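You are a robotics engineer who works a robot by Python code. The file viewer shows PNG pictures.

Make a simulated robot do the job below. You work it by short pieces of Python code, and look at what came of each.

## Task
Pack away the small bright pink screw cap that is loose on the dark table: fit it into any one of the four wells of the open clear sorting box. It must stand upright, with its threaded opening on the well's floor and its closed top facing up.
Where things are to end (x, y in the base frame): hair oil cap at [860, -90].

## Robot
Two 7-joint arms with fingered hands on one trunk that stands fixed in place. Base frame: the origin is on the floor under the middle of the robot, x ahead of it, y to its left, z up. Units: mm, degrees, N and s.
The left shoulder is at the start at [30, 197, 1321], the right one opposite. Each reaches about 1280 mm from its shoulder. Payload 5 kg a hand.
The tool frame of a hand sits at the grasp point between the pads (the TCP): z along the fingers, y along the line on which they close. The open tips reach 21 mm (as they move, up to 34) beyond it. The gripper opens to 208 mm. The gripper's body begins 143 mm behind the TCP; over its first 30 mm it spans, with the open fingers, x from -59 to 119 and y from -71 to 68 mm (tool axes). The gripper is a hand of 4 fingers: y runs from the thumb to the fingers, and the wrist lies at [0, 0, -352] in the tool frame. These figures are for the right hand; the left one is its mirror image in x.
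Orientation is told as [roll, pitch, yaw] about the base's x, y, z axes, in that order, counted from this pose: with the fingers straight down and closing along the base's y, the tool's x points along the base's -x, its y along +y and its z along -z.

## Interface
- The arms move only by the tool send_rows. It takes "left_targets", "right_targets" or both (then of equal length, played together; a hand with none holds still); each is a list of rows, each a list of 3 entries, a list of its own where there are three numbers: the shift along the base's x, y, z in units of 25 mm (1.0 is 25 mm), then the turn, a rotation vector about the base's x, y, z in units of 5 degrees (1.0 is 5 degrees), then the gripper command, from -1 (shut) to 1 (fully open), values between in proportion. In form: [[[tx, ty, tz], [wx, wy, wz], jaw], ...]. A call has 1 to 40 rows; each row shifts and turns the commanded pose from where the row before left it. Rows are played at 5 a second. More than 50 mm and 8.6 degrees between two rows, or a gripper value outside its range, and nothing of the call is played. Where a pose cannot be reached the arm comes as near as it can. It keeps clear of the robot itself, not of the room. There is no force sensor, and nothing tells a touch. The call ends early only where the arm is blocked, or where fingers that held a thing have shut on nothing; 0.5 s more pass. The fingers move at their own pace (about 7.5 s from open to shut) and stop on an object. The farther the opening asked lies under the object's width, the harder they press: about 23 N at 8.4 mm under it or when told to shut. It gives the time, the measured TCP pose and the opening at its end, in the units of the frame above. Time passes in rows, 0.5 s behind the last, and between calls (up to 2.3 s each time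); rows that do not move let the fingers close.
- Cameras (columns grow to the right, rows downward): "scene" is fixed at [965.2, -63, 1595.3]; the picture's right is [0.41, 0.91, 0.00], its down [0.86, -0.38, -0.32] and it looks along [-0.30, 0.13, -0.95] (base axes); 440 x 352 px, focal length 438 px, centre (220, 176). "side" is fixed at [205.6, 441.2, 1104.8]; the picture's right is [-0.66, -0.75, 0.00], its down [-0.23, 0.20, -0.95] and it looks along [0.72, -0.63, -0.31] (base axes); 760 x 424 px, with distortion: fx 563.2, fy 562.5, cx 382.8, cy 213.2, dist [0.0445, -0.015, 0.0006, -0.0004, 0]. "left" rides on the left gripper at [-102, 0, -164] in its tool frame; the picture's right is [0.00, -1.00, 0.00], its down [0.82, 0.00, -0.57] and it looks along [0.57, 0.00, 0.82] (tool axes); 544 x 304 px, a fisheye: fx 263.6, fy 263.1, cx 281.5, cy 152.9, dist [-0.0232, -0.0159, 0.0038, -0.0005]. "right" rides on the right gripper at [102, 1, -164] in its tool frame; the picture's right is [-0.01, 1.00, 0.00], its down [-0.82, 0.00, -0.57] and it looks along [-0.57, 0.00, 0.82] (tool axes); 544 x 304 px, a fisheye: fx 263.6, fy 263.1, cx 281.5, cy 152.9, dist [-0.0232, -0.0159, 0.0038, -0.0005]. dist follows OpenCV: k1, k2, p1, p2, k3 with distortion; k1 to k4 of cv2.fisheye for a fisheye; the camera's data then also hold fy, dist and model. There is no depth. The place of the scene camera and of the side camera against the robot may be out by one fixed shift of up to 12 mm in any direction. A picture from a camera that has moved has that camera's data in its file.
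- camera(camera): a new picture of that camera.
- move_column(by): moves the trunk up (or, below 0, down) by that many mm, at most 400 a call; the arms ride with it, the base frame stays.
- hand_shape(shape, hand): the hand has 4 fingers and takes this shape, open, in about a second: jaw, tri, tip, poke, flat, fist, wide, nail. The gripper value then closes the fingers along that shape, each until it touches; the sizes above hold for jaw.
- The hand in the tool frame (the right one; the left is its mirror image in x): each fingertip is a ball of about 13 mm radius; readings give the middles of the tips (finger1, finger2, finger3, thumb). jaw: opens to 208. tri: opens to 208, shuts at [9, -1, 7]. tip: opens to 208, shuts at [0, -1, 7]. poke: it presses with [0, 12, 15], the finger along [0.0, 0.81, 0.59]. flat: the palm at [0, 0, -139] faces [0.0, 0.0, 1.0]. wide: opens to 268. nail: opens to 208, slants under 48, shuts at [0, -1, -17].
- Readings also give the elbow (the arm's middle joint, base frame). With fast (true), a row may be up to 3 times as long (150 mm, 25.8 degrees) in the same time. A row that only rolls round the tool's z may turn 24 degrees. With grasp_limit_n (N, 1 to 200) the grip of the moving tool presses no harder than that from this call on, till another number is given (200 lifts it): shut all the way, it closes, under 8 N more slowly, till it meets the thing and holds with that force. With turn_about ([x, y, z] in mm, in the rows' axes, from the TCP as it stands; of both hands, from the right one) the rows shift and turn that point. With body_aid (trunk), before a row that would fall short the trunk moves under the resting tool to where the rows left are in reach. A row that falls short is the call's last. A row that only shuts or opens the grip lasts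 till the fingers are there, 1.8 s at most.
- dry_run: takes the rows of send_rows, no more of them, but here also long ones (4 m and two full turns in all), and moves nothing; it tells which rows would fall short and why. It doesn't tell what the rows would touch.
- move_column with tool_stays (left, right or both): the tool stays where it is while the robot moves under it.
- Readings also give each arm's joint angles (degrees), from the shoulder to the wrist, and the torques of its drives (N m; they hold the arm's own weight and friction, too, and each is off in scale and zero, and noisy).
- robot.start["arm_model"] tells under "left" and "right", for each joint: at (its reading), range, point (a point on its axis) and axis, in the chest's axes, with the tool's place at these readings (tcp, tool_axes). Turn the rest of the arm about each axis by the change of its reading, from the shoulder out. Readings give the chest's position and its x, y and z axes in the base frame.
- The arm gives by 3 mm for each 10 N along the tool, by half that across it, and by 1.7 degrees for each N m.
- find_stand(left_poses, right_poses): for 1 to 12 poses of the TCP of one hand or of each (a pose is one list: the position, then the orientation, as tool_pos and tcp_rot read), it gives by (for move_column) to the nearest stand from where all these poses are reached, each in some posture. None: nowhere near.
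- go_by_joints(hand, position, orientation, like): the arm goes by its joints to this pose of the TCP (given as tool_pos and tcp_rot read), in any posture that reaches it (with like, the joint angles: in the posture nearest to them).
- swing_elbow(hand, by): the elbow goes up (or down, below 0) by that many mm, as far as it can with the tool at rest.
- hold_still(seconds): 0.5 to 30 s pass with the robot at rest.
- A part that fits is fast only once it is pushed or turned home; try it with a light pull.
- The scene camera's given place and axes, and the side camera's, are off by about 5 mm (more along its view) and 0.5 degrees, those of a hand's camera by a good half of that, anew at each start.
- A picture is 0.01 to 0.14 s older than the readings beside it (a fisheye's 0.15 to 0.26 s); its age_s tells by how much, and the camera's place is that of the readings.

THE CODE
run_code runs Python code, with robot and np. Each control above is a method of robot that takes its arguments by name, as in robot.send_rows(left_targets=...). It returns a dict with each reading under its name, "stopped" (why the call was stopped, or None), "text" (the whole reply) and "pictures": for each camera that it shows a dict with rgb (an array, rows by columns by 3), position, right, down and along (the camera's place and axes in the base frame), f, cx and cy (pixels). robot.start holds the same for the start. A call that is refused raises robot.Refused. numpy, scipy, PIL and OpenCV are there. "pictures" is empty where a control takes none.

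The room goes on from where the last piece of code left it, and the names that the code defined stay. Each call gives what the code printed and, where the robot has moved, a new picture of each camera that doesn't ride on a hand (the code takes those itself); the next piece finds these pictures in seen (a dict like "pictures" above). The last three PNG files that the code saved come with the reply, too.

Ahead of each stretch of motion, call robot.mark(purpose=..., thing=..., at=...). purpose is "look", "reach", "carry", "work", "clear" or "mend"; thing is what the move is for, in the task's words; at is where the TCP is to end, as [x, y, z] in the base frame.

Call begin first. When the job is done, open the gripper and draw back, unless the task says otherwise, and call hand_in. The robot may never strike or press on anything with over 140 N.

Request:
begin()

```text
The code runs in /workdir/runs/start0.
t: 0.0
left_tool_pos: [690.0, 241.7, 908.2]
left_tcp_rot: [0.0, 0.1, 0.0]
left_width: 207.7
left_shape: jaw
left_fingertips: [[-36.6, 117.2, 7.8], [-0.6, 116.9, 8.4], [37.6, 116.8, 8.3], [-0.3, -121.1, 5.5]]
left_joint angles: [-12.6, 48.5, -24.7, 100.1, -3.2, 32.4, 88.5]
left_joint torques: [-15.24, -42.78, 0.37, -13.42, -0.58, 0.64, -0.02]
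left_elbow: [410.7, 233.5, 1613.3]
right_tool_pos: [729.2, -423.6, 907.4]
right_tcp_rot: [0.1, 0.1, 0.1]
right_width: 208.0
right_shape: jaw
right_fingertips: [[37.3, 116.6, 9.2], [-0.4, 116.0, 8.0], [-36.9, 116.5, 8.9], [1.0, -118.6, 6.6]]
right_joint angles: [12.5, 47.3, -9.1, 86.0, -18.5, 41.9, -95.0]
right_joint torques: [-16.56, -47.04, 4.67, -17.1, 0.64, 0.25, 0.4]
right_elbow: [400.1, -380.0, 1563.1]
trunk travel left (down, up): [-173.0, 317.0]
chest position: [6.5, 0.6, 1319.2]
chest axes: [[1.0, -0.0002, -0.0046], [0.0002, 1.0, 0.0007], [0.0046, -0.0007, 1.0]]
at 0 s; pictures: scene, side
```

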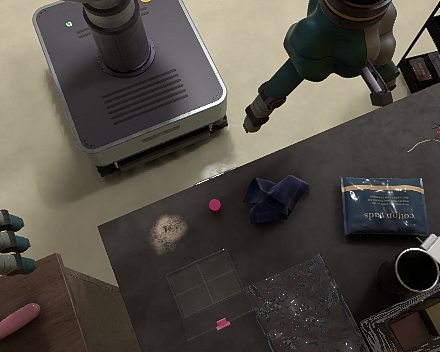

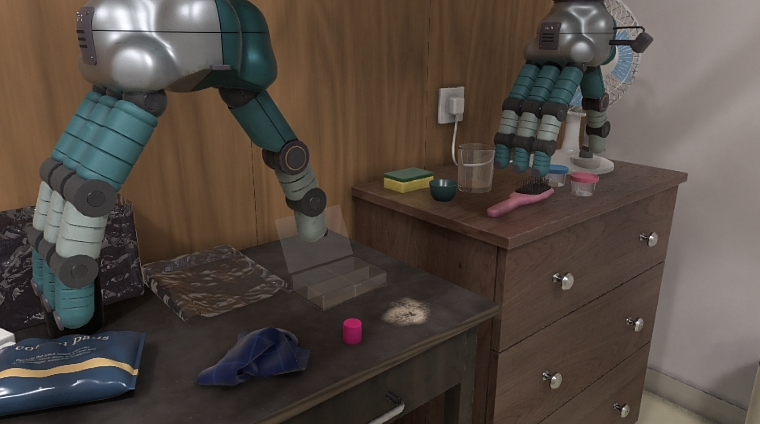

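```python
import cv2, numpy as np
from PIL import Image
print(robot.start.keys())
P=robot.start['pictures']
for k,v in P.items():
    print(k,{a:(b if a!='rgb' else b.shape) for a,b in v.items()})
def crop(p,box,s,name):
    im=Image.fromarray(np.asarray(p['rgb']).astype(np.uint8)).crop(box)
    im=im.resize((im.width*s,im.height*s),Image.BICUBIC); im.save(name)
crop(P['scene'],(140,180,290,352),6,'a.png')
crop(P['side'],(255,190,445,360),6,'b.png')
print(robot.start['arm_model'])
```

```text
dict_keys(['stopped', 'text', 't', 'left_tool_pos', 'left_tcp_rot', 'left_width', 'left_shape', 'left_fingertips', 'left_joint angles', 'left_joint torques', 'left_elbow', 'right_tool_pos', 'right_tcp_rot', 'right_width', 'right_shape', 'right_fingertips', 'right_joint angles', 'right_joint torques', 'right_elbow', 'trunk travel left (down, up)', 'chest position', 'chest axes', 'pictures', 'arm_model'])
scene {'position': array([ 965.2,  -63. , 1595.3]), 'right': array([0.406 , 0.9139, 0.    ]), 'down': array([ 0.8649, -0.3843, -0.3229]), 'along': array([-0.2951,  0.1311, -0.9464]), 'f': 437.9, 'cx': 220.0, 'cy': 176.0, 'age_s': 0.108, 'rgb': (352, 440, 3)}
right {'position': array([ 628.5, -422.5, 1072.4]), 'right': array([0.0046, 1.    , 0.0017]), 'down': array([ 0.8208, -0.0048,  0.5712]), 'along': array([ 0.5712, -0.0013, -0.8208]), 'f': 263.6, 'cx': 281.5, 'cy': 152.9, 'fy': 263.1, 'dist': array([-0.0232, -0.0159,  0.0038, -0.0005]), 'model': 'fisheye', 'age_s': 0.172, 'rgb': (304, 544, 3)}
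left {'position': array([ 791.9,  241.2, 1072.9]), 'right': array([ 0.0036, -1.    , -0.    ]), 'down': array([-0.8195, -0.003 ,  0.5731]), 'along': array([-0.5731, -0.0021, -0.8195]), 'f': 263.6, 'cx': 281.5, 'cy': 152.9, 'fy': 263.1, 'dist': array([-0.0232, -0.0159,  0.0038, -0.0005]), 'model': 'fisheye', 'age_s': 0.226, 'rgb': (304, 544, 3)}
side {'position': array([ 205.6,  441.2, 1104.8]), 'right': array([-0.658, -0.753,  0.   ]), 'down': array([-0.2308,  0.2017, -0.9518]), 'along': array([ 0.7167, -0.6264, -0.3066]), 'f': 563.2, 'cx': 382.8, 'cy': 213.2, 'fy': 562.5, 'dist': array([ 0.0445, -0.015 ,  0.0006, -0.0004,  0.    ]), 'model': 'radial', 'age_s': 0.107, 'rgb': (424, 760, 3)}
{'left': {'at': [-12.6, 48.54, -24.73, 100.12, -3.18, 32.42, 88.53], 'range': [[-129.0, 129.0], [-84.0, 118.0], [-147.0, 147.0], [2.0, 147.0], [-164.0, 164.0], [-115.0, 115.0], [-172.0, 172.0]], 'point': [[24.7, 136.6, -165.5], [23.9, 197.8, 1.7], [128.4, 208.4, 99.5], [401.7, 234.3, 296.2], [514.5, 239.4, 200.9], [677.5, 243.3, -51.3], [678.1, 243.2, -121.3]], 'axis': [[-0.0043, 0.3435, 0.9391], [0.2197, 0.9165, -0.3343], [-0.7282, -0.0739, -0.6814], [-0.072, 0.9969, -0.0312], [-0.543, -0.0129, 0.8397], [-0.0254, 0.9997, -0.0011], [-0.0083, 0.0009, 1.0]], 'slides': [False, False, False, False, False, False, False], 'tcp': [680.4, 243.0, -403.4], 'tool_axes': [[-1.0, 0.0002, -0.0083], [0.0003, 1.0, -0.0009], [0.0083, -0.0009, -1.0]]}, 'right': {'at': [12.48, 47.34, -9.06, 85.98, -18.55, 41.91, -94.98], 'range': [[-129.0, 129.0], [-84.0, 118.0], [-147.0, 147.0], [2.0, 147.0], [-164.0, 164.0], [-115.0, 115.0], [-172.0, 172.0]], 'point': [[24.7, -135.1, -165.3], [23.9, -196.0, 2.0], [126.6, -250.7, 86.0], [393.0, -379.7, 248.4], [516.8, -404.3, 171.6], [718.4, -421.8, -50.3], [719.0, -421.9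, -120.3]], 'axis': [[0.0043, 0.3423, -0.9396], [0.2145, 0.9174, 0.3352], [0.7154, -0.3812, 0.5856], [0.3166, 0.9239, 0.2147], [0.6715, -0.0584, -0.7387], [0.0871, 0.9962, 0.0003], [0.0082, -0.0004, -1.0]], 'slides': [False, False, False, False, False, False, False], 'tcp': [721.3, -422.0, -402.4], 'tool_axes': [[-1.0, 0.0003, -0.0082], [0.0003, 1.0, -0.0004], [0.0082, -0.0004, -1.0]]}}
at 0 s; pictures: a.png, b.png
```

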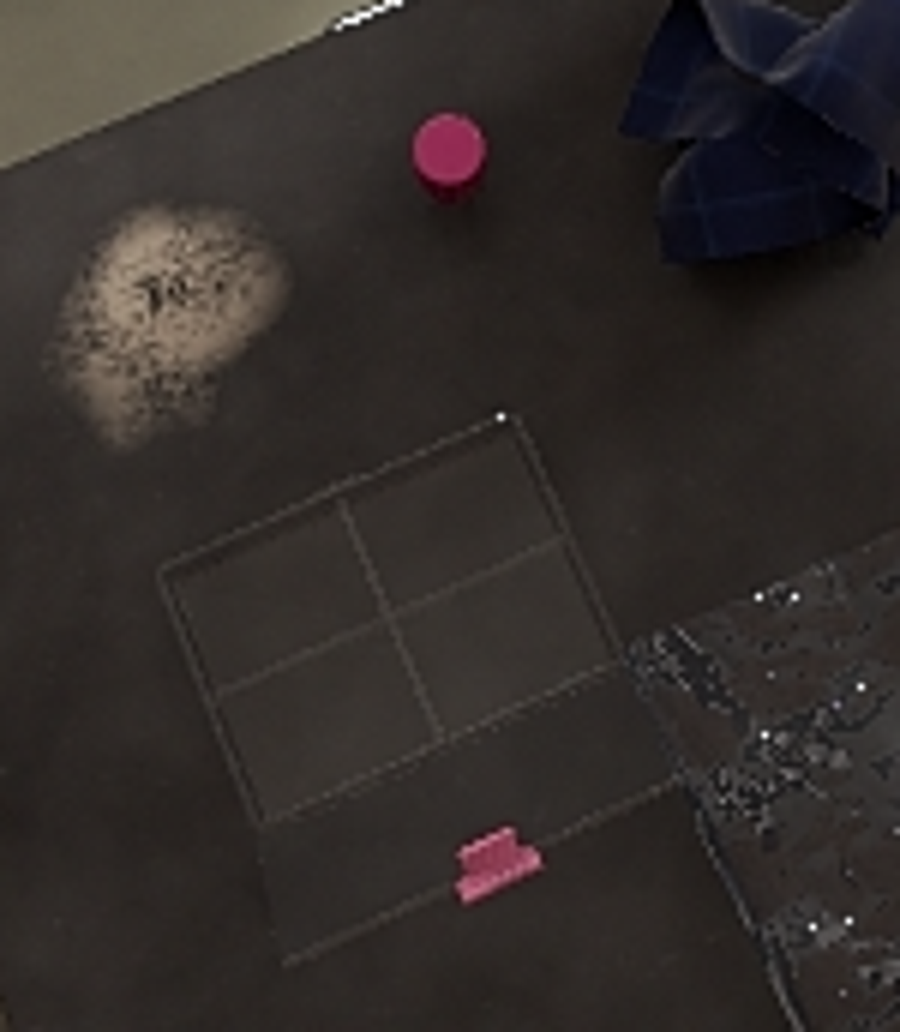

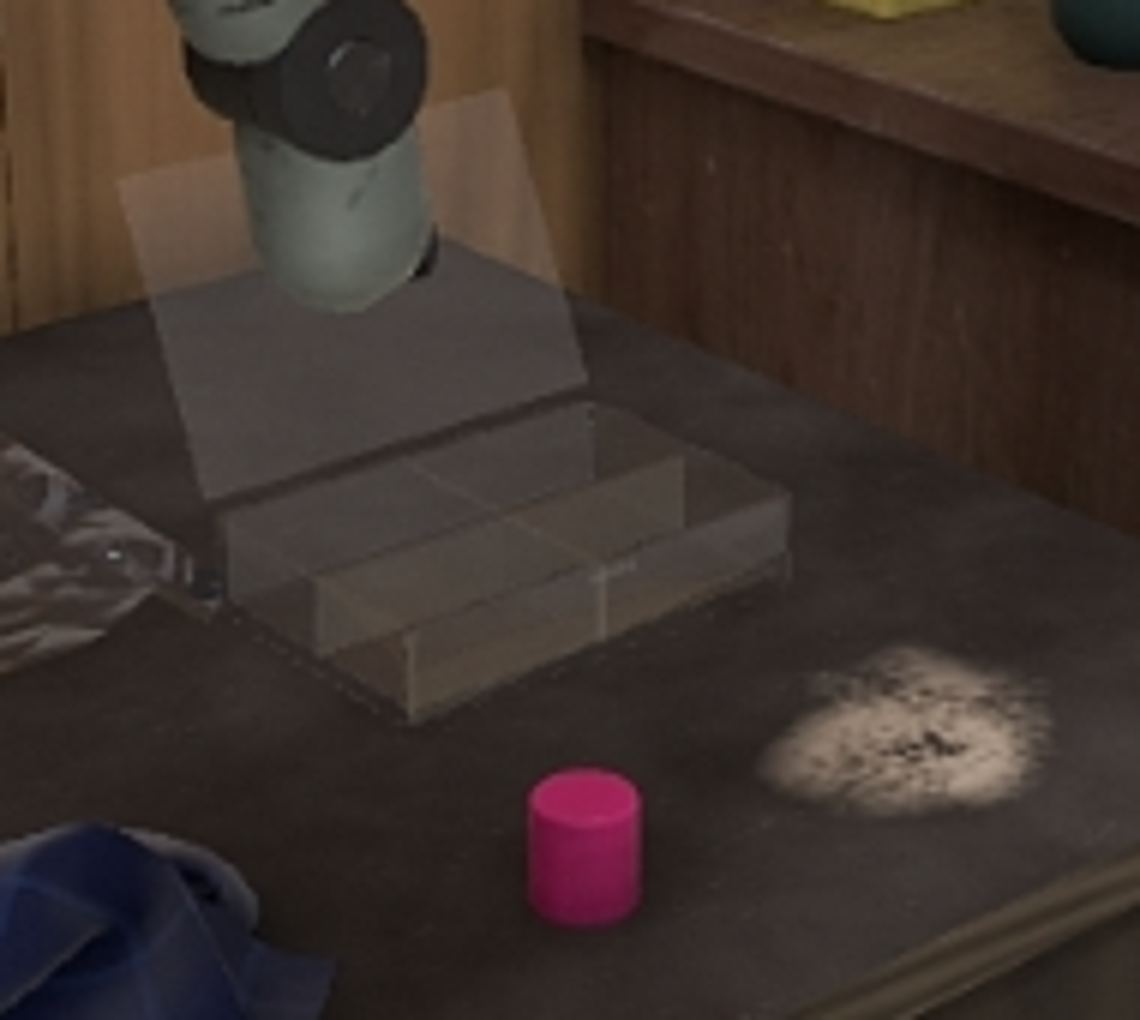

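```python
def ray(p,u,v):
    f=p['f'];fy=p.get('fy',f)
    K=np.array([[f,0,p['cx']],[0,fy,p['cy']],[0,0,1.]])
    pt=np.array([[[u,v]]],float)
    if p.get('model')=='fisheye': x,y=cv2.fisheye.undistortPoints(pt,K,np.array(p['dist'],float))[0,0]
    elif 'dist' in p: x,y=cv2.undistortPoints(pt,K,np.array(p['dist'],float))[0,0]
    else: x,y=(u-p['cx'])/f,(v-p['cy'])/f
    d=x*np.array(p['right'])+y*np.array(p['down'])+np.array(p['along'])
    return np.array(p['position'],float),d/np.linalg.norm(d)
def proj(p,X):
    X=np.atleast_2d(np.array(X,float))-np.array(p['position'])
    c=np.stack([X@np.array(p['right']),X@np.array(p['down']),X@np.array(p['along'])],1)
    f=p['f'];fy=p.get('fy',f)
    K=np.array([[f,0,p['cx']],[0,fy,p['cy']],[0,0,1.]])
    if p.get('model')=='fisheye': return cv2.fisheye.projectPoints(c[None],np.zeros(3),np.zeros(3),K,np.array(p['dist'],float))[0][0]
    return cv2.projectPoints(c,np.zeros(3),np.zeros(3),K,np.array(p.get('dist',np.zeros(5)),float))[0][:,0]
def tri(rs):
    A=np.zeros((3,3));b=np.zeros(3)
    for o,d in rs:
        M=np.eye(3)-np.outer(d,d);A+=M;b+=M@o
    X=np.linalg.solve(A,b)
    return X,[np.linalg.norm(np.cross(X-o,d)) for o,d in rs]
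def onz(p,u,v,z):
    o,d=ray(p,u,v);return o+d*(z-o[2])/d[2]
np.set_printoptions(precision=1,suppress=True)
sc=lambda x,y:(140+x/6,180+y/6)
sd=lambda x,y:(255+x/6,190+y/6)
pairs={'captop':((449,149),(585,793)),
'near+y top':((513,412),(411,632)),
'near-y top':((158,570),(790,492)),
'far-y top':((262,825),(590,400)),
'far+y top':((620,660),(222,512)),
'centre':((388,615),(503,513)),
'lid+y':((685,778),(120,180)),
'lid-y':((285,965),(505,90)),
'stain':((165,292),(925,745))}
for k,(a,b) in pairs.items():
    print(k,*tri([ray(P['scene'],*sc(*a)),ray(P['side'],*sd(*b))]))
for k in ['left','right']:
    crop(P[k],(0,0,544,304),2,k+'.png')
crop(P['side'],(0,0,760,424),2,'side.png')
```

```text
captop [747.7  22.1 728.9] [np.float64(0.011435886904848244), np.float64(0.011435886904605577)]
near+y top [838.5   5.3 730.1] [np.float64(0.1328756204607693), np.float64(0.1328756204606714)]
near-y top [ 838.6 -120.5  731.3] [np.float64(0.004581739395286961), np.float64(0.004581739395539371)]
far-y top [ 924.8 -119.5  732. ] [np.float64(0.1705752546812812), np.float64(0.17057525468133883)]
far+y top [925.2   4.3 733.1] [np.float64(0.7223530891640279), np.float64(0.7223530891639413)]
centre [882.2 -57.3 729.1] [np.float64(1.1806163450093181), np.float64(1.1806163450093576)]
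lid+y [967.    2.8 815.7] [np.float64(2.6540425142436876), np.float64(2.6540425142438453)]
lid-y [ 965.6 -122.1  816.2] [np.float64(0.3345771681840202), np.float64(0.33457716818406685)]
stain [748.1 -85.3 703.2] [np.float64(0.05048410930108813), np.float64(0.0504841093008891)]
at 0 s; pictures: left.png, right.png, side.png
```

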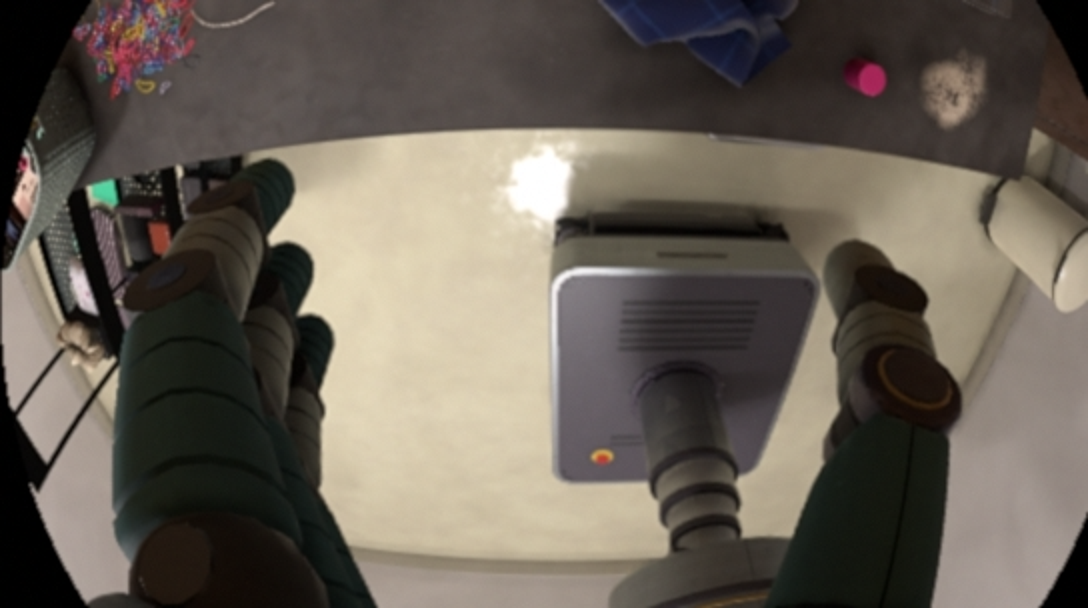

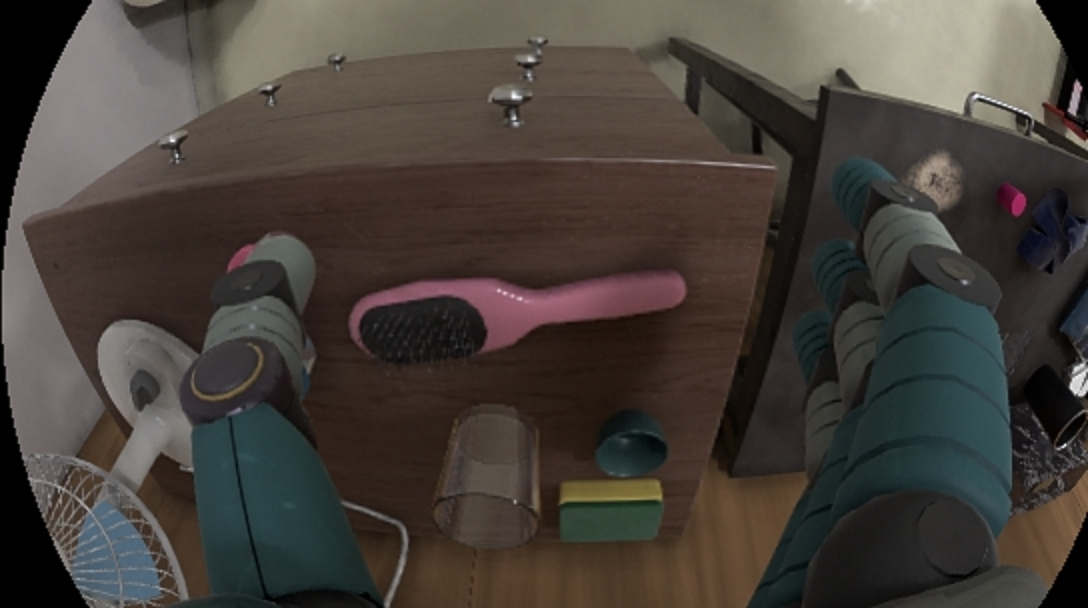

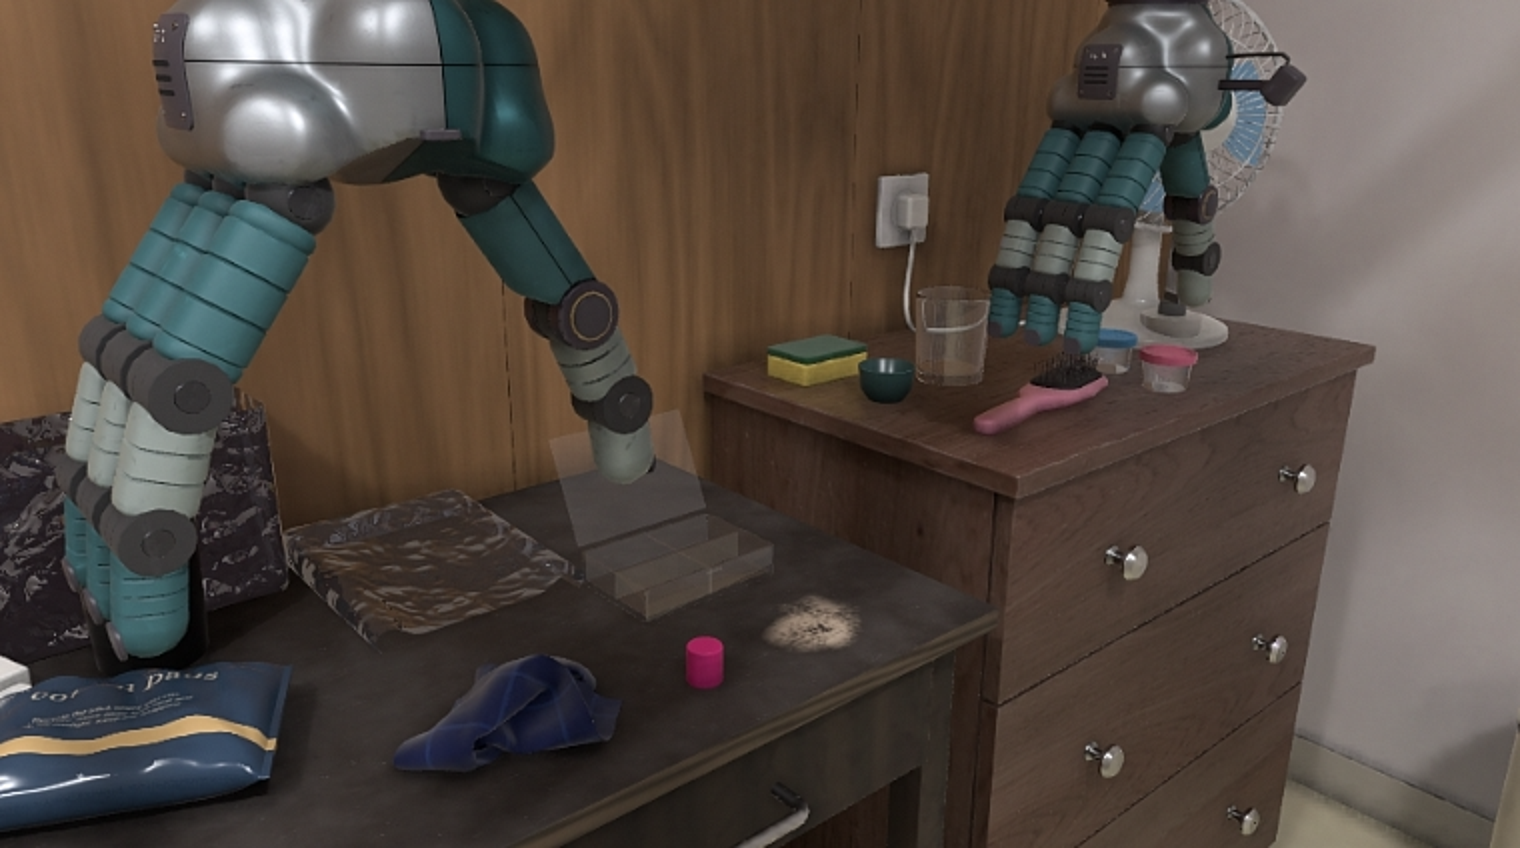

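```python
def cropg(p,box,s,name,g=1.0,pts=None):
    a=np.asarray(p['rgb']).astype(float)
    a=np.clip(a*g,0,255).astype(np.uint8)
    im=Image.fromarray(a).crop(box)
    im=np.array(im.resize((im.width*s,im.height*s),Image.BICUBIC))
    if pts is not None:
        for u,v in pts: cv2.circle(im,(int(round((u-box[0])*s)),int(round((v-box[1])*s))),1,(0,255,0),-1)
    if name: Image.fromarray(im).save(name)
    return im
a=cropg(P['left'],(410,15,500,70),12,None,1.3)
b=cropg(P['right'],(440,65,530,120),12,None,1.3)
Image.fromarray(np.vstack([a,b])).save('a.png')
cropg(P['side'],(285,245,395,350),10,'b.png',2.0)
cropg(P['scene'],(160,190,260,330),8,'c.png',2.5)
```

```text
at 0 s; pictures: a.png, b.png, c.png
```

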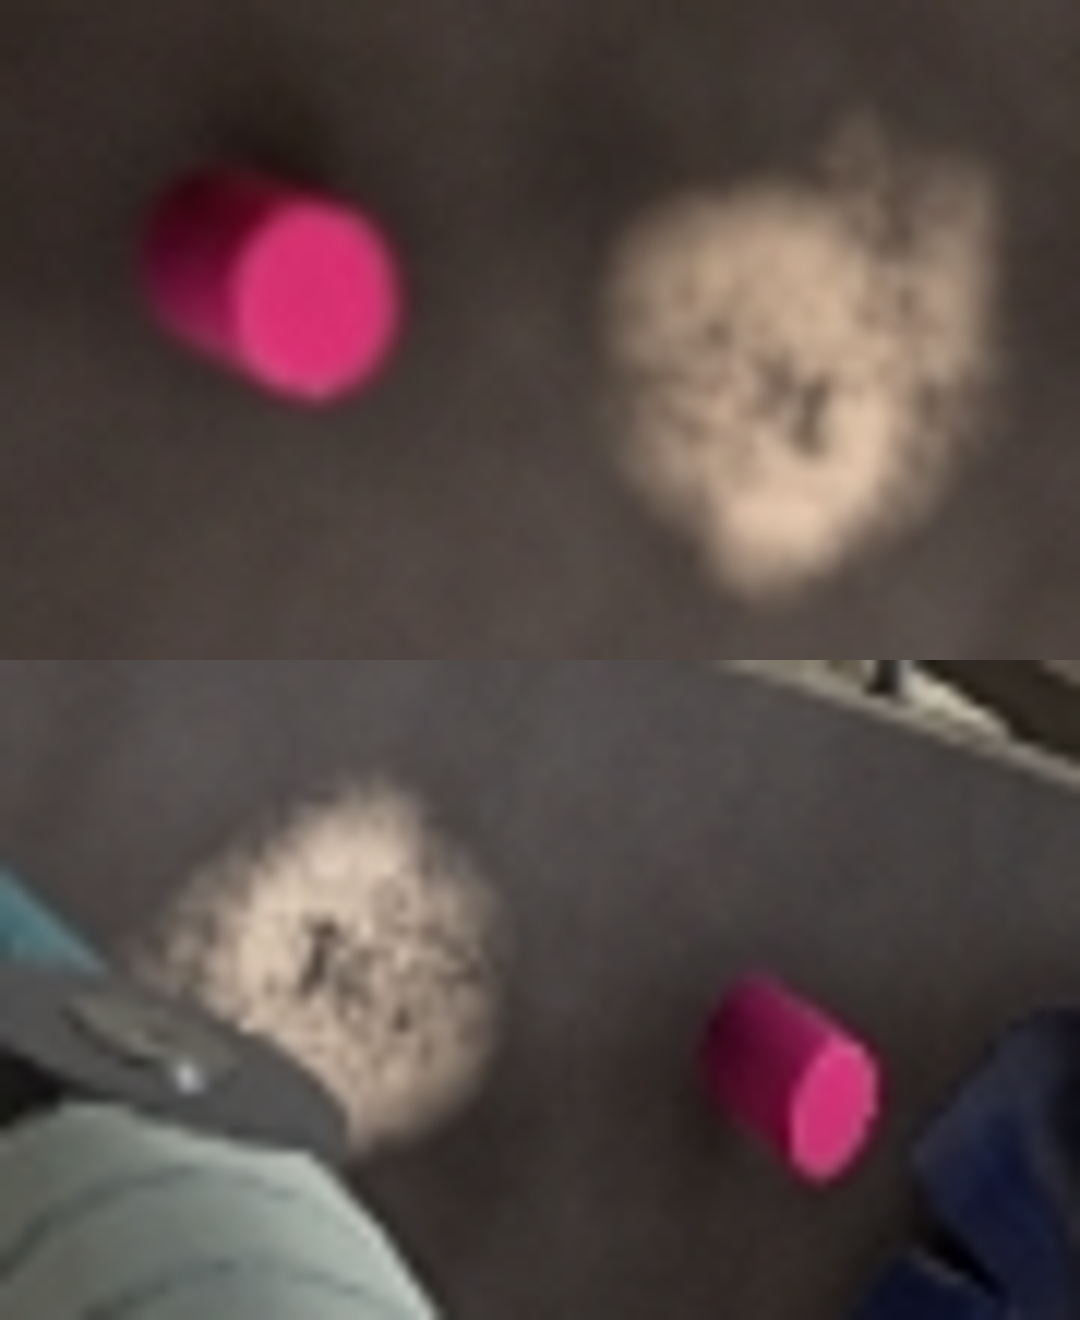

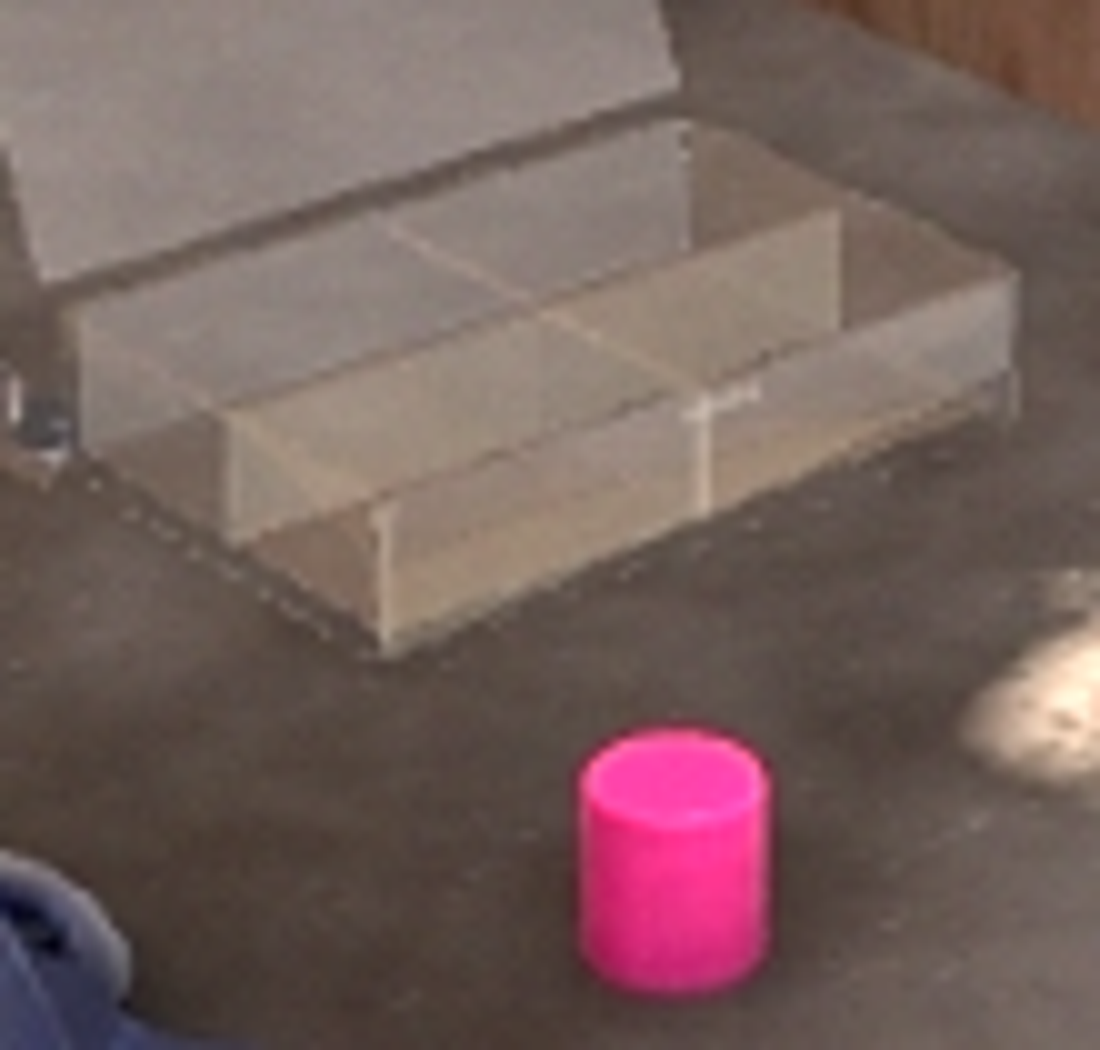

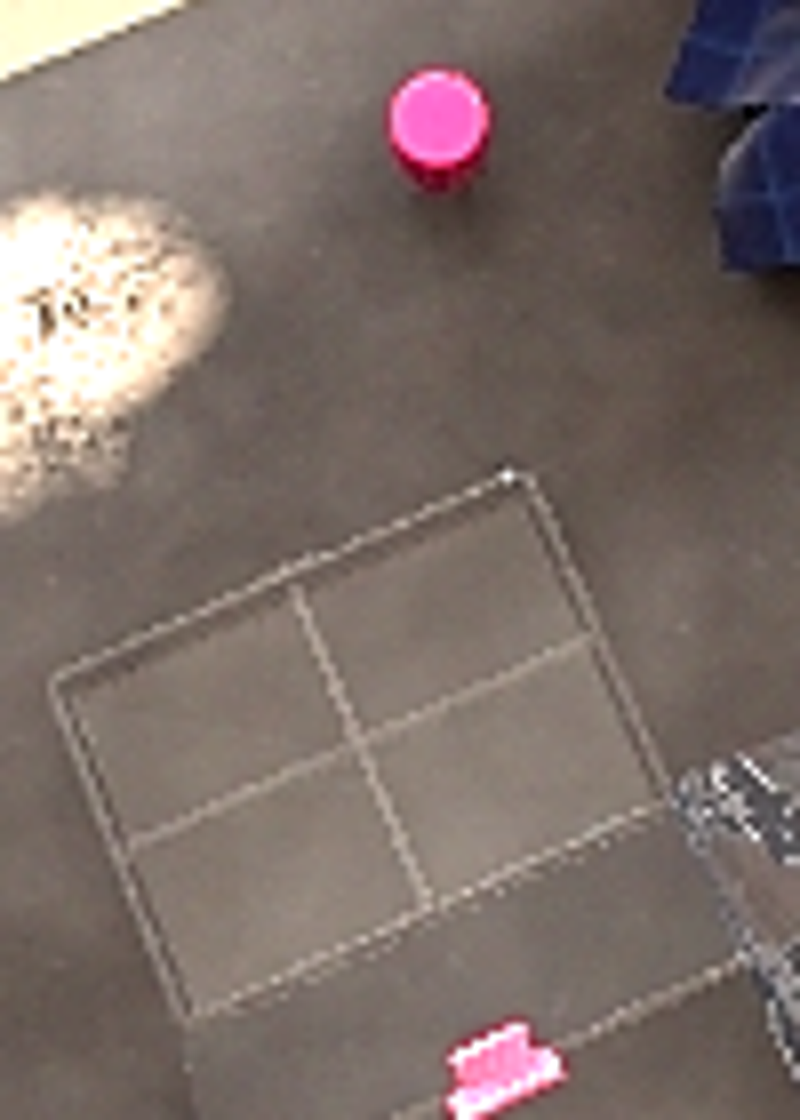

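```python
L=lambda x,y:(410+x/12,15+y/12)
R_=lambda x,y:(440+x/12,65+(y-660)/12)
S2=lambda x,y:(285+x/10,245+y/10)
for off in (0,-0.5):
  o=np.array([off,off])
  print('cap',tri([ray(P['left'],*(L(317,302)+o)),ray(P['right'],*(R_(834,1108)+o))]))
  print('stain',tri([ray(P['left'],*(L(812,412)+o)),ray(P['right'],*(R_(318,958)+o))]))
def zat(p,uv,xy):
    o,d=ray(p,*uv); t=np.dot(np.array(xy)-o[:2],d[:2])/np.dot(d[:2],d[:2]); return o+t*d
print('corner +y', [zat(P['side'],S2(*q),(838.5,5.3)) for q in [(382,508),(386,640),(388,660)]])
print('corner -y', [zat(P['side'],S2(*q),(838.6,-120.5)) for q in [(1018,270),(1014,375),(1015,412)]])
print('divider +y', [zat(P['side'],S2(*q),(882,3.5)) for q in [(228,412),(232,545)]])
print('divider -y', [zat(P['side'],S2(*q),(882,-118.5)) for q in [(838,207),(840,330)]])
print('divider near', [zat(P['side'],S2(*q),(840,-57.5)) for q in [(703,395),(705,515)]])
o=P['side']['position'];c=np.array([747.7,22.1]);u=(c-o[:2]);u/=np.linalg.norm(u)
print('cap', zat(P['side'],S2(674,826),c-12.6*u), zat(P['side'],S2(674,994),c-12.6*u),zat(P['side'],S2(674,729),c+12.6*u))
print(np.linalg.norm(zat(P['side'],S2(580,785),c)-zat(P['side'],S2(770,785),c)))
for yaw in (0,-28,28):
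    print(yaw,robot.find_stand(left_poses=[[748,22,735,0,0,yaw],[860,-90,790,0,0,yaw],[860,-90,745,0,0,yaw],[850,-80,850,0,0,yaw]])['text'])
    print(yaw,robot.find_stand(right_poses=[[748,22,735,0,0,yaw],[860,-90,790,0,0,yaw],[860,-90,745,0,0,yaw]])['text'])
```

```text
cap (array([751.1,  17.5, 730.6]), [np.float64(1.4251393166888728), np.float64(1.425139316688787)])
stain (array([750.7, -93.6, 705.4]), [np.float64(1.8718888837114642), np.float64(1.8718888837116192)])
cap (array([751.2,  17.5, 728.8]), [np.float64(1.7258205069995451), np.float64(1.7258205069995636)])
stain (array([750.8, -93.6, 703.6]), [np.float64(2.2015400811057058), np.float64(2.201540081105667)])
corner +y [array([838.9,   5.8, 729.3]), array([838.9,   5.9, 707.5]), array([838.8,   5.7, 704.1])]
corner -y [array([ 838.5, -120.6,  731.3]), array([ 838.9, -120.2,  712.5]), array([ 838.8, -120.3,  705.8])]
divider +y [array([882.3,   4. , 729.1]), array([882.5,   4.2, 706.3])]
divider -y [array([ 881.9, -118.6,  729. ]), array([ 881.8, -118.7,  706.3])]
divider near [array([840.6, -56.7, 727.9]), array([840.6, -56.7, 707.2])]
cap [737.9  30.  727.7] [738.1  30.3 702.3] [757.7  14.4 728.5]
25.767719677654362
0 by: None
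0 by: -100.0
-28 by: None
-28 by: -100.0
28 by: None
28 by: -100.0
at 0 s; pictures: scene, side
```

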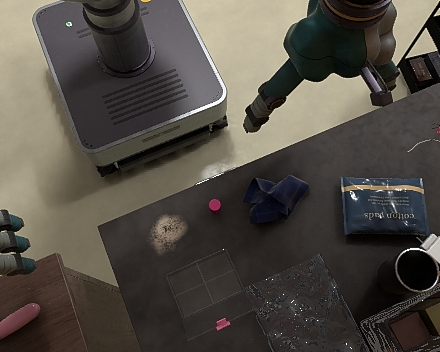

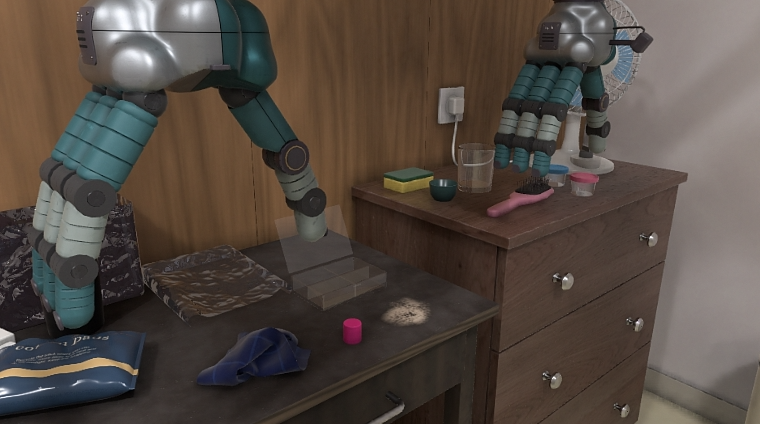

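```python
from scipy.spatial.transform import Rotation as Rot
R0=np.diag([-1.,1,-1])
def ori(yaw,tilt): return Rot.from_euler('xyz',[0,-tilt,yaw],degrees=True)
print((ori(-28,20).as_matrix()@R0).round(2).tolist())
st=robot.start
p0=np.array(st['left_tool_pos']);r0=Rot.from_euler('xyz',st['left_tcp_rot'],degrees=True)
for tilt in (10,15,20,25):
    r=ori(-28,tilt);e=list(r.as_euler('xyz',degrees=True))
    print(tilt,robot.find_stand(left_poses=[[750,20,735]+e,[860,-90,790]+e,[862,-93,742]+e,[840,-80,850]+e])['text'])
    rows=[[list((np.array([750,20,735])-p0)/25),list((r*r0.inv()).as_rotvec(degrees=True)/5),0],
          [[0,0,2],[0,0,0],0],[[112/25,-113/25,0],[0,0,0],0],[[0,0,-1.8],[0,0,0],0]]
    print(robot.dry_run(left_targets=rows)['text'])
for uv in [(243,202),(255,178),(292,174),(310,190),(287,218),(251,224)]:
    print(uv,onz(P['scene'],*uv,712))
print('cloth top',zat(P['side'],(272,328),(775,115)),zat(P['side'],(245,333),(775,150)))
for uv in [(340,178),(345,237),(422,180),(428,235)]: print('pads',onz(P['scene'],*uv,715))
for uv in [(98,225),(440,85)]: print('edge',onz(P['scene'],*uv,703))
```

```text
[[-0.83, 0.47, 0.3], [0.44, 0.88, -0.16], [-0.34, 0.0, -0.94]]
10 by: -100.0
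every row is in reach
left fingertips at the last pose, as now bent (base frame): [[948.0, -7.0, 740.0], [916.0, 10.0, 734.0], [884.0, 27.0, 727.0], [804.0, -199.0, 736.0]]
15 by: -100.0
every row is in reach
left fingertips at the last pose, as now bent (base frame): [[948.0, -7.0, 743.0], [917.0, 10.0, 734.0], [885.0, 27.0, 724.0], [805.0, -199.0, 736.0]]
20 by: -100.0
every row is in reach
left fingertips at the last pose, as now bent (base frame): [[948.0, -7.0, 747.0], [917.0, 10.0, 734.0], [886.0, 26.0, 721.0], [805.0, -199.0, 736.0]]
25 by: -100.0
every row is in reach
left fingertips at the last pose, as now bent (base frame): [[947.0, -6.0, 750.0], [918.0, 9.0, 734.0], [888.0, 25.0, 719.0], [806.0, -199.0, 736.0]]
(243, 202) [761.7  80.  712. ]
(255, 178) [724.1 125.6 712. ]
(292, 174) [748.1 201.7 712. ]
(310, 190) [795.3 220.1 712. ]
(287, 218) [829.6 148.5 712. ]
(251, 224) [810.9  75.3 712. ]
cloth top [780.9 125.8 744.6] [781.2 162.9 751.5]
pads [798.1 289.7 715. ]
pads [913.1 237.5 715. ]
pads [872.6 446.2 715. ]
pads [977.9 393.6 715. ]
edge [ 682.4 -214.2  703. ]
edge [690.3 617.  703. ]
at 0 s; pictures: scene, side
```

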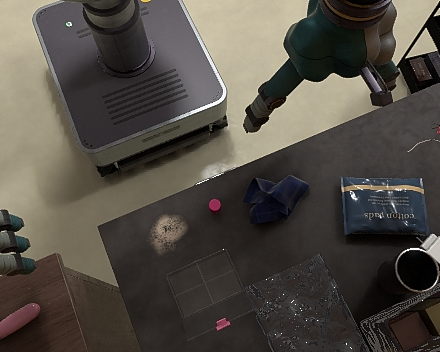

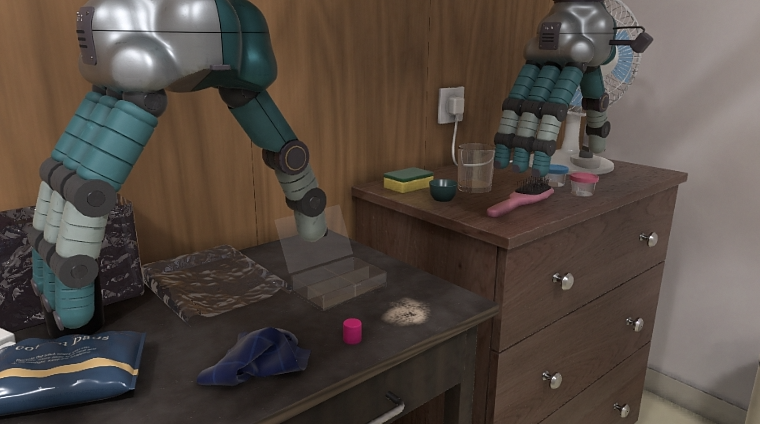

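```python
robot.mark(purpose="reach",thing="small bright pink screw cap",at=[749,20,734])
st=robot.hand_shape(shape="tip",hand="left")
print(st['text'])
def pose(s): return np.array(s['left_tool_pos']),Rot.from_euler('xyz',s['left_tcp_rot'],degrees=True)
def tips(s,p=None,r=None):
    if p is None: p,r=pose(s)
    return np.array(p)+np.array(s['left_fingertips'])@(r.as_matrix()@R0).T
for yaw in (-28,0):
  for tilt in (10,15):
    print(yaw,tilt,tips(st,[749,20,734],ori(yaw,tilt)).round().tolist(),tips(st,[860,-90,745],ori(yaw,tilt)).round().tolist())
```

```text
t: 0.9
left_tool_pos: [690.0, 241.6, 908.7]
left_tcp_rot: [0.1, 0.1, 0.0]
left_width: 207.8
left_shape: tip
left_fingertips: [[-37.1, 161.6, -17.1], [-0.6, 116.9, 8.4], [37.8, 162.4, -19.1], [-0.3, -121.1, 5.5]]
left_joint angles: [-12.7, 48.6, -24.8, 100.1, -3.2, 32.6, 88.6]
left_joint torques: [-15.2, -42.75, 0.14, -13.43, -0.46, 0.66, -0.1]
left_elbow: [409.5, 230.0, 1613.1]
right_tool_pos: [729.4, -423.8, 907.3]
right_tcp_rot: [0.1, 0.1, 0.1]
right_width: 208.0
right_shape: jaw
right_fingertips: [[37.3, 116.6, 9.2], [-0.4, 116.0, 8.0], [-36.9, 116.5, 8.9], [1.0, -118.6, 6.6]]
right_joint angles: [12.5, 47.4, -9.0, 85.9, -18.5, 42.0, -95.0]
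right_joint torques: [-18.14, -47.13, 5.32, -15.91, 0.69, 0.38, 0.4]
right_elbow: [399.6, -380.4, 1565.1]
trunk travel left (down, up): [-173.0, 317.0]
chest position: [6.5, 0.5, 1319.2]
chest axes: [[1.0, 0.0, -0.0046], [0.0, 1.0, 0.0007], [0.0046, -0.0007, 1.0]]
-28 10 [[855.0, 147.0, 757.0], [806.0, 122.0, 726.0], [789.0, 182.0, 746.0], [693.0, -88.0, 729.0]] [[966.0, 37.0, 768.0], [917.0, 12.0, 737.0], [900.0, 72.0, 757.0], [804.0, -198.0, 740.0]]
-28 15 [[853.0, 148.0, 760.0], [806.0, 122.0, 726.0], [789.0, 183.0, 743.0], [694.0, -88.0, 729.0]] [[964.0, 38.0, 771.0], [917.0, 12.0, 737.0], [900.0, 73.0, 754.0], [805.0, -198.0, 740.0]]
0 10 [[783.0, 182.0, 757.0], [751.0, 137.0, 726.0], [708.0, 182.0, 746.0], [750.0, -101.0, 729.0]] [[894.0, 72.0, 768.0], [862.0, 27.0, 737.0], [819.0, 72.0, 757.0], [861.0, -211.0, 740.0]]
0 15 [[780.0, 182.0, 760.0], [752.0, 137.0, 726.0], [708.0, 182.0, 743.0], [751.0, -101.0, 729.0]] [[891.0, 72.0, 771.0], [863.0, 27.0, 737.0], [819.0, 72.0, 754.0], [862.0, -211.0, 740.0]]
at 1 s; pictures: scene, side
```

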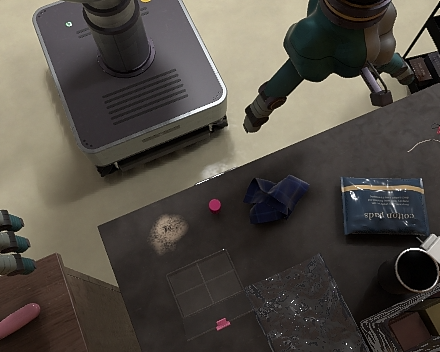

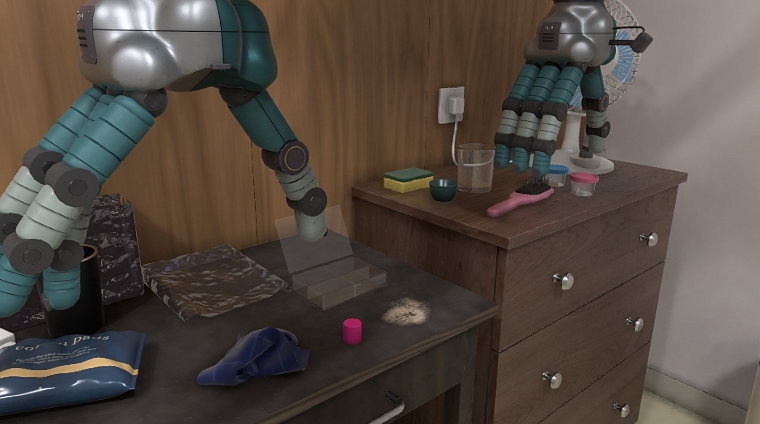

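```python
cropg(seen['side'],(190,315,320,395),9,'a.png',2.8)
cropg(seen['scene'],(235,165,320,235),12,'b.png',3.5)
```

```text
at 1 s; pictures: a.png, b.png
```

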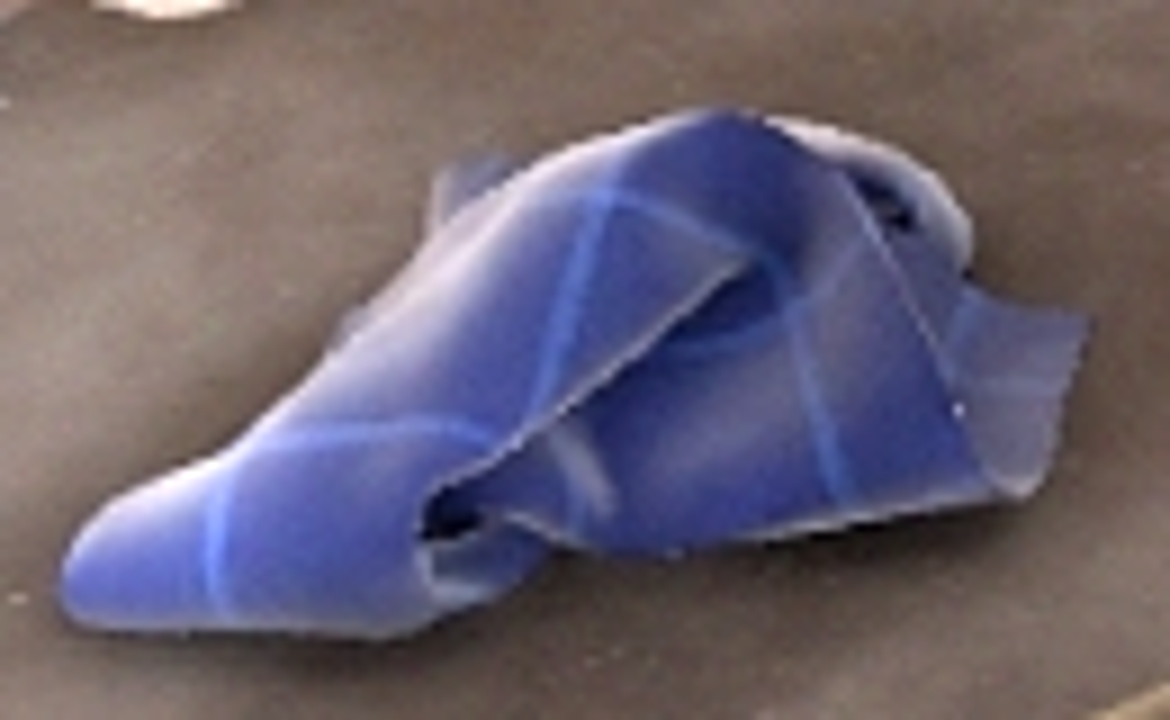

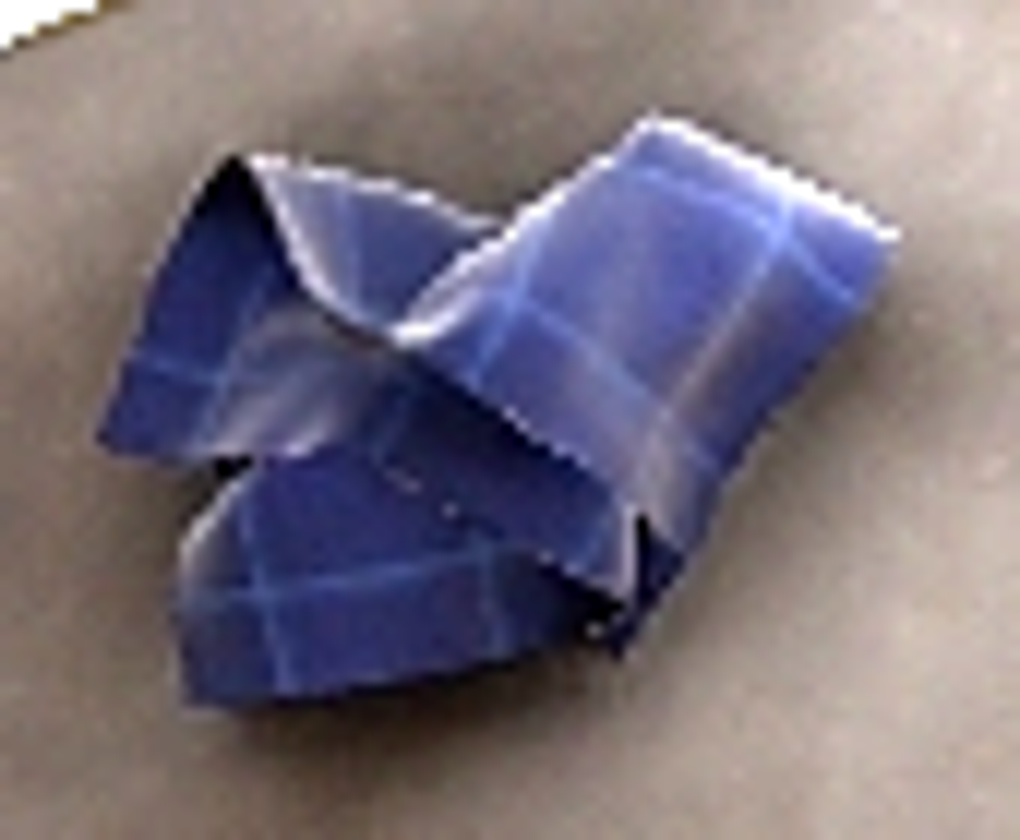

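```python
A=lambda x,y:(190+x/9,315+y/9);B=lambda x,y:(235+x/12,165+y/12)
for a,b in [((725,112),(395,345)),((600,197),(518,300)),((745,260),(490,235)),((745,260),(650,120)),((65,590),(895,238)),((225,465),(785,210)),((400,632),(650,120)),((1088,318),(100,438)),((1020,490),(240,160)),((600,197),(480,385)),((480,440),(640,165)),((530,420),(525,230)),((440,175),(620,655))]:
    X,e=tri([ray(seen['side'],*A(*a)),ray(seen['scene'],*B(*b))]);print(a,b,X,round(e[0],1))
lid=np.array([[927+39*t,y,735+81*t] for t in np.linspace(0,1,20) for y in np.linspace(-122,4,30)])
for yaw in (-15,-20,-24,-28):
  for tilt in (15,20):
    M=ori(yaw,tilt).as_matrix()@R0
    f=np.array([[-37,162-122*t,-17-118*t] for t in np.linspace(0,1,30)])@M.T+[860,-90,745]
    print(yaw,tilt,np.linalg.norm(f[:,None]-lid[None],axis=2).min().round())
for yaw in (-20,-35,-45,-50):
    print(yaw,tips(st,[749,20,734],ori(yaw,15)).round().tolist())
```

```text
(725, 112) (395, 345) [775.8 128.7 748.7] 1.7
(600, 197) (518, 300) [775.2 150.8 744. ] 0.0
(745, 260) (490, 235) [758.4 146.4 739.9] 7.0
(745, 260) (650, 120) [747.9 166.2 752.9] 19.4
(65, 590) (895, 238) [784.7 225.5 710.7] 0.4
(225, 465) (785, 210) [775.6 205.9 725.5] 0.8
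(400, 632) (650, 120) [747.6 196.4 710.2] 0.9
(1088, 318) (100, 438) [759.5  82.5 704.6] 0.3
(1020, 490) (240, 160) [722.7 122.6 711. ] 3.4
(600, 197) (480, 385) [785.7 142.4 736.2] 2.7
(480, 440) (640, 165) [757.1 182.7 728.2] 2.7
(530, 420) (525, 230) [761.2 166.3 722.3] 3.8
(440, 175) (620, 655) [833.9 145.3 720. ] 0.8
-15 15 45.0
-15 20 49.0
-20 15 35.0
-20 20 39.0
-24 15 26.0
-24 20 30.0
-28 15 17.0
-28 20 21.0
-20 [[834.0, 161.0, 760.0], [792.0, 129.0, 726.0], [766.0, 187.0, 743.0], [709.0, -94.0, 729.0]]
-35 [[867.0, 134.0, 760.0], [818.0, 114.0, 726.0], [808.0, 177.0, 743.0], [681.0, -80.0, 729.0]]
-45 [[885.0, 112.0, 760.0], [834.0, 101.0, 726.0], [835.0, 164.0, 743.0], [665.0, -67.0, 729.0]]
-50 [[893.0, 100.0, 760.0], [840.0, 93.0, 726.0], [847.0, 156.0, 743.0], [657.0, -59.0, 729.0]]
at 1 s; pictures: none, as the robot has not moved
```

```python
jaw=lambda w:float(np.clip(-1+2*w/208,-1,1))
def smooth(n):
    t=np.arange(1,n+1)/n; return t*t*(3-2*t)
def bez(C,s):
    C=[np.array(c,float) for c in C]
    while len(C)>1: C=[(1-s)*a+s*b for a,b in zip(C[:-1],C[1:])]
    return C[0]
def mkrows(C,r0,r1,n,jaws):
    rv=(r1*r0.inv()).as_rotvec(degrees=True);rows=[];pp=np.array(C[0],float);sp=0
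    for i,s in enumerate(smooth(n)):
        p=bez(C,s); j=jaws[i] if hasattr(jaws,'__len__') else jaws
        rows.append([((p-pp)/25).tolist(),(rv*(s-sp)/5).tolist(),float(j)]);pp=p;sp=s
    return rows
p0,r0=pose(st)
n=27
rows=mkrows([p0,[749,22,870],[749,22,762]],r0,ori(-45,15),n,[jaw(max(42,208-166*(i+1)/26)) for i in range(n)])
d=robot.dry_run(left_targets=rows);print(d['text'])
if 'every row is in reach' in d['text']:
    st=robot.send_rows(left_targets=rows);print(st['text'])
    H1=robot.camera(camera='left');h1=H1['pictures']['left'];print(H1['text'])
    s1=robot.camera(camera='side')['pictures']['side']
    print(tips(st))
    cropg(h1,(0,0,544,304),2,'a.png',1.3)
    cropg(s1,(290,250,410,360),9,'b.png',1.8,proj(s1,tips(st)))
```

```text
every row is in reach
left fingertips at the last pose, as now bent (base frame): [[883.0, 115.0, 790.0], [831.0, 104.0, 755.0], [833.0, 166.0, 771.0], [663.0, -63.0, 758.0]]
t: 7.6
left_tool_pos: [746.3, 22.5, 762.2]
left_tcp_rot: [0.0, -14.8, -45.0]
left_width: 41.6
left_shape: tip
left_fingertips: [[-37.0, 163.9, -18.9], [0.2, 33.3, 7.4], [36.8, 163.8, -19.3], [0.0, -35.6, 6.3]]
left_joint angles: [-8.7, 65.7, -8.2, 94.0, -14.4, 11.1, 62.9]
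left_joint torques: [-15.67, -48.32, 7.03, -10.52, -0.57, -0.64, -0.29]
left_elbow: [478.6, 193.4, 1491.6]
right_tool_pos: [730.0, -423.4, 909.1]
right_tcp_rot: [0.1, 0.1, 0.1]
right_width: 208.0
right_shape: jaw
right_fingertips: [[37.3, 116.6, 9.2], [-0.4, 116.0, 8.0], [-36.9, 116.5, 8.9], [1.0, -118.6, 6.6]]
right_joint angles: [12.5, 47.3, -9.0, 85.9, -18.5, 42.0, -95.0]
right_joint torques: [-18.38, -47.52, 6.67, -17.83, 0.53, 0.35, 0.27]
right_elbow: [399.6, -380.4, 1565.1]
left joints allow a turn about the tool's z of: [280.0, -180.0]
trunk travel left (down, up): [-173.0, 317.0]
chest position: [5.6, -2.0, 1319.0]
chest axes: [[1.0, 0.0, -0.0047], [0.0, 1.0, 0.0013], [0.0047, -0.0013, 1.0]]
taken
[[884.1 116.5 789.9]
 [771.   44.8 755. ]
 [833.5 167.  771.5]
 [722.3  -3.8 756.1]]
at 8 s; pictures: scene, side, a.png, b.png
```

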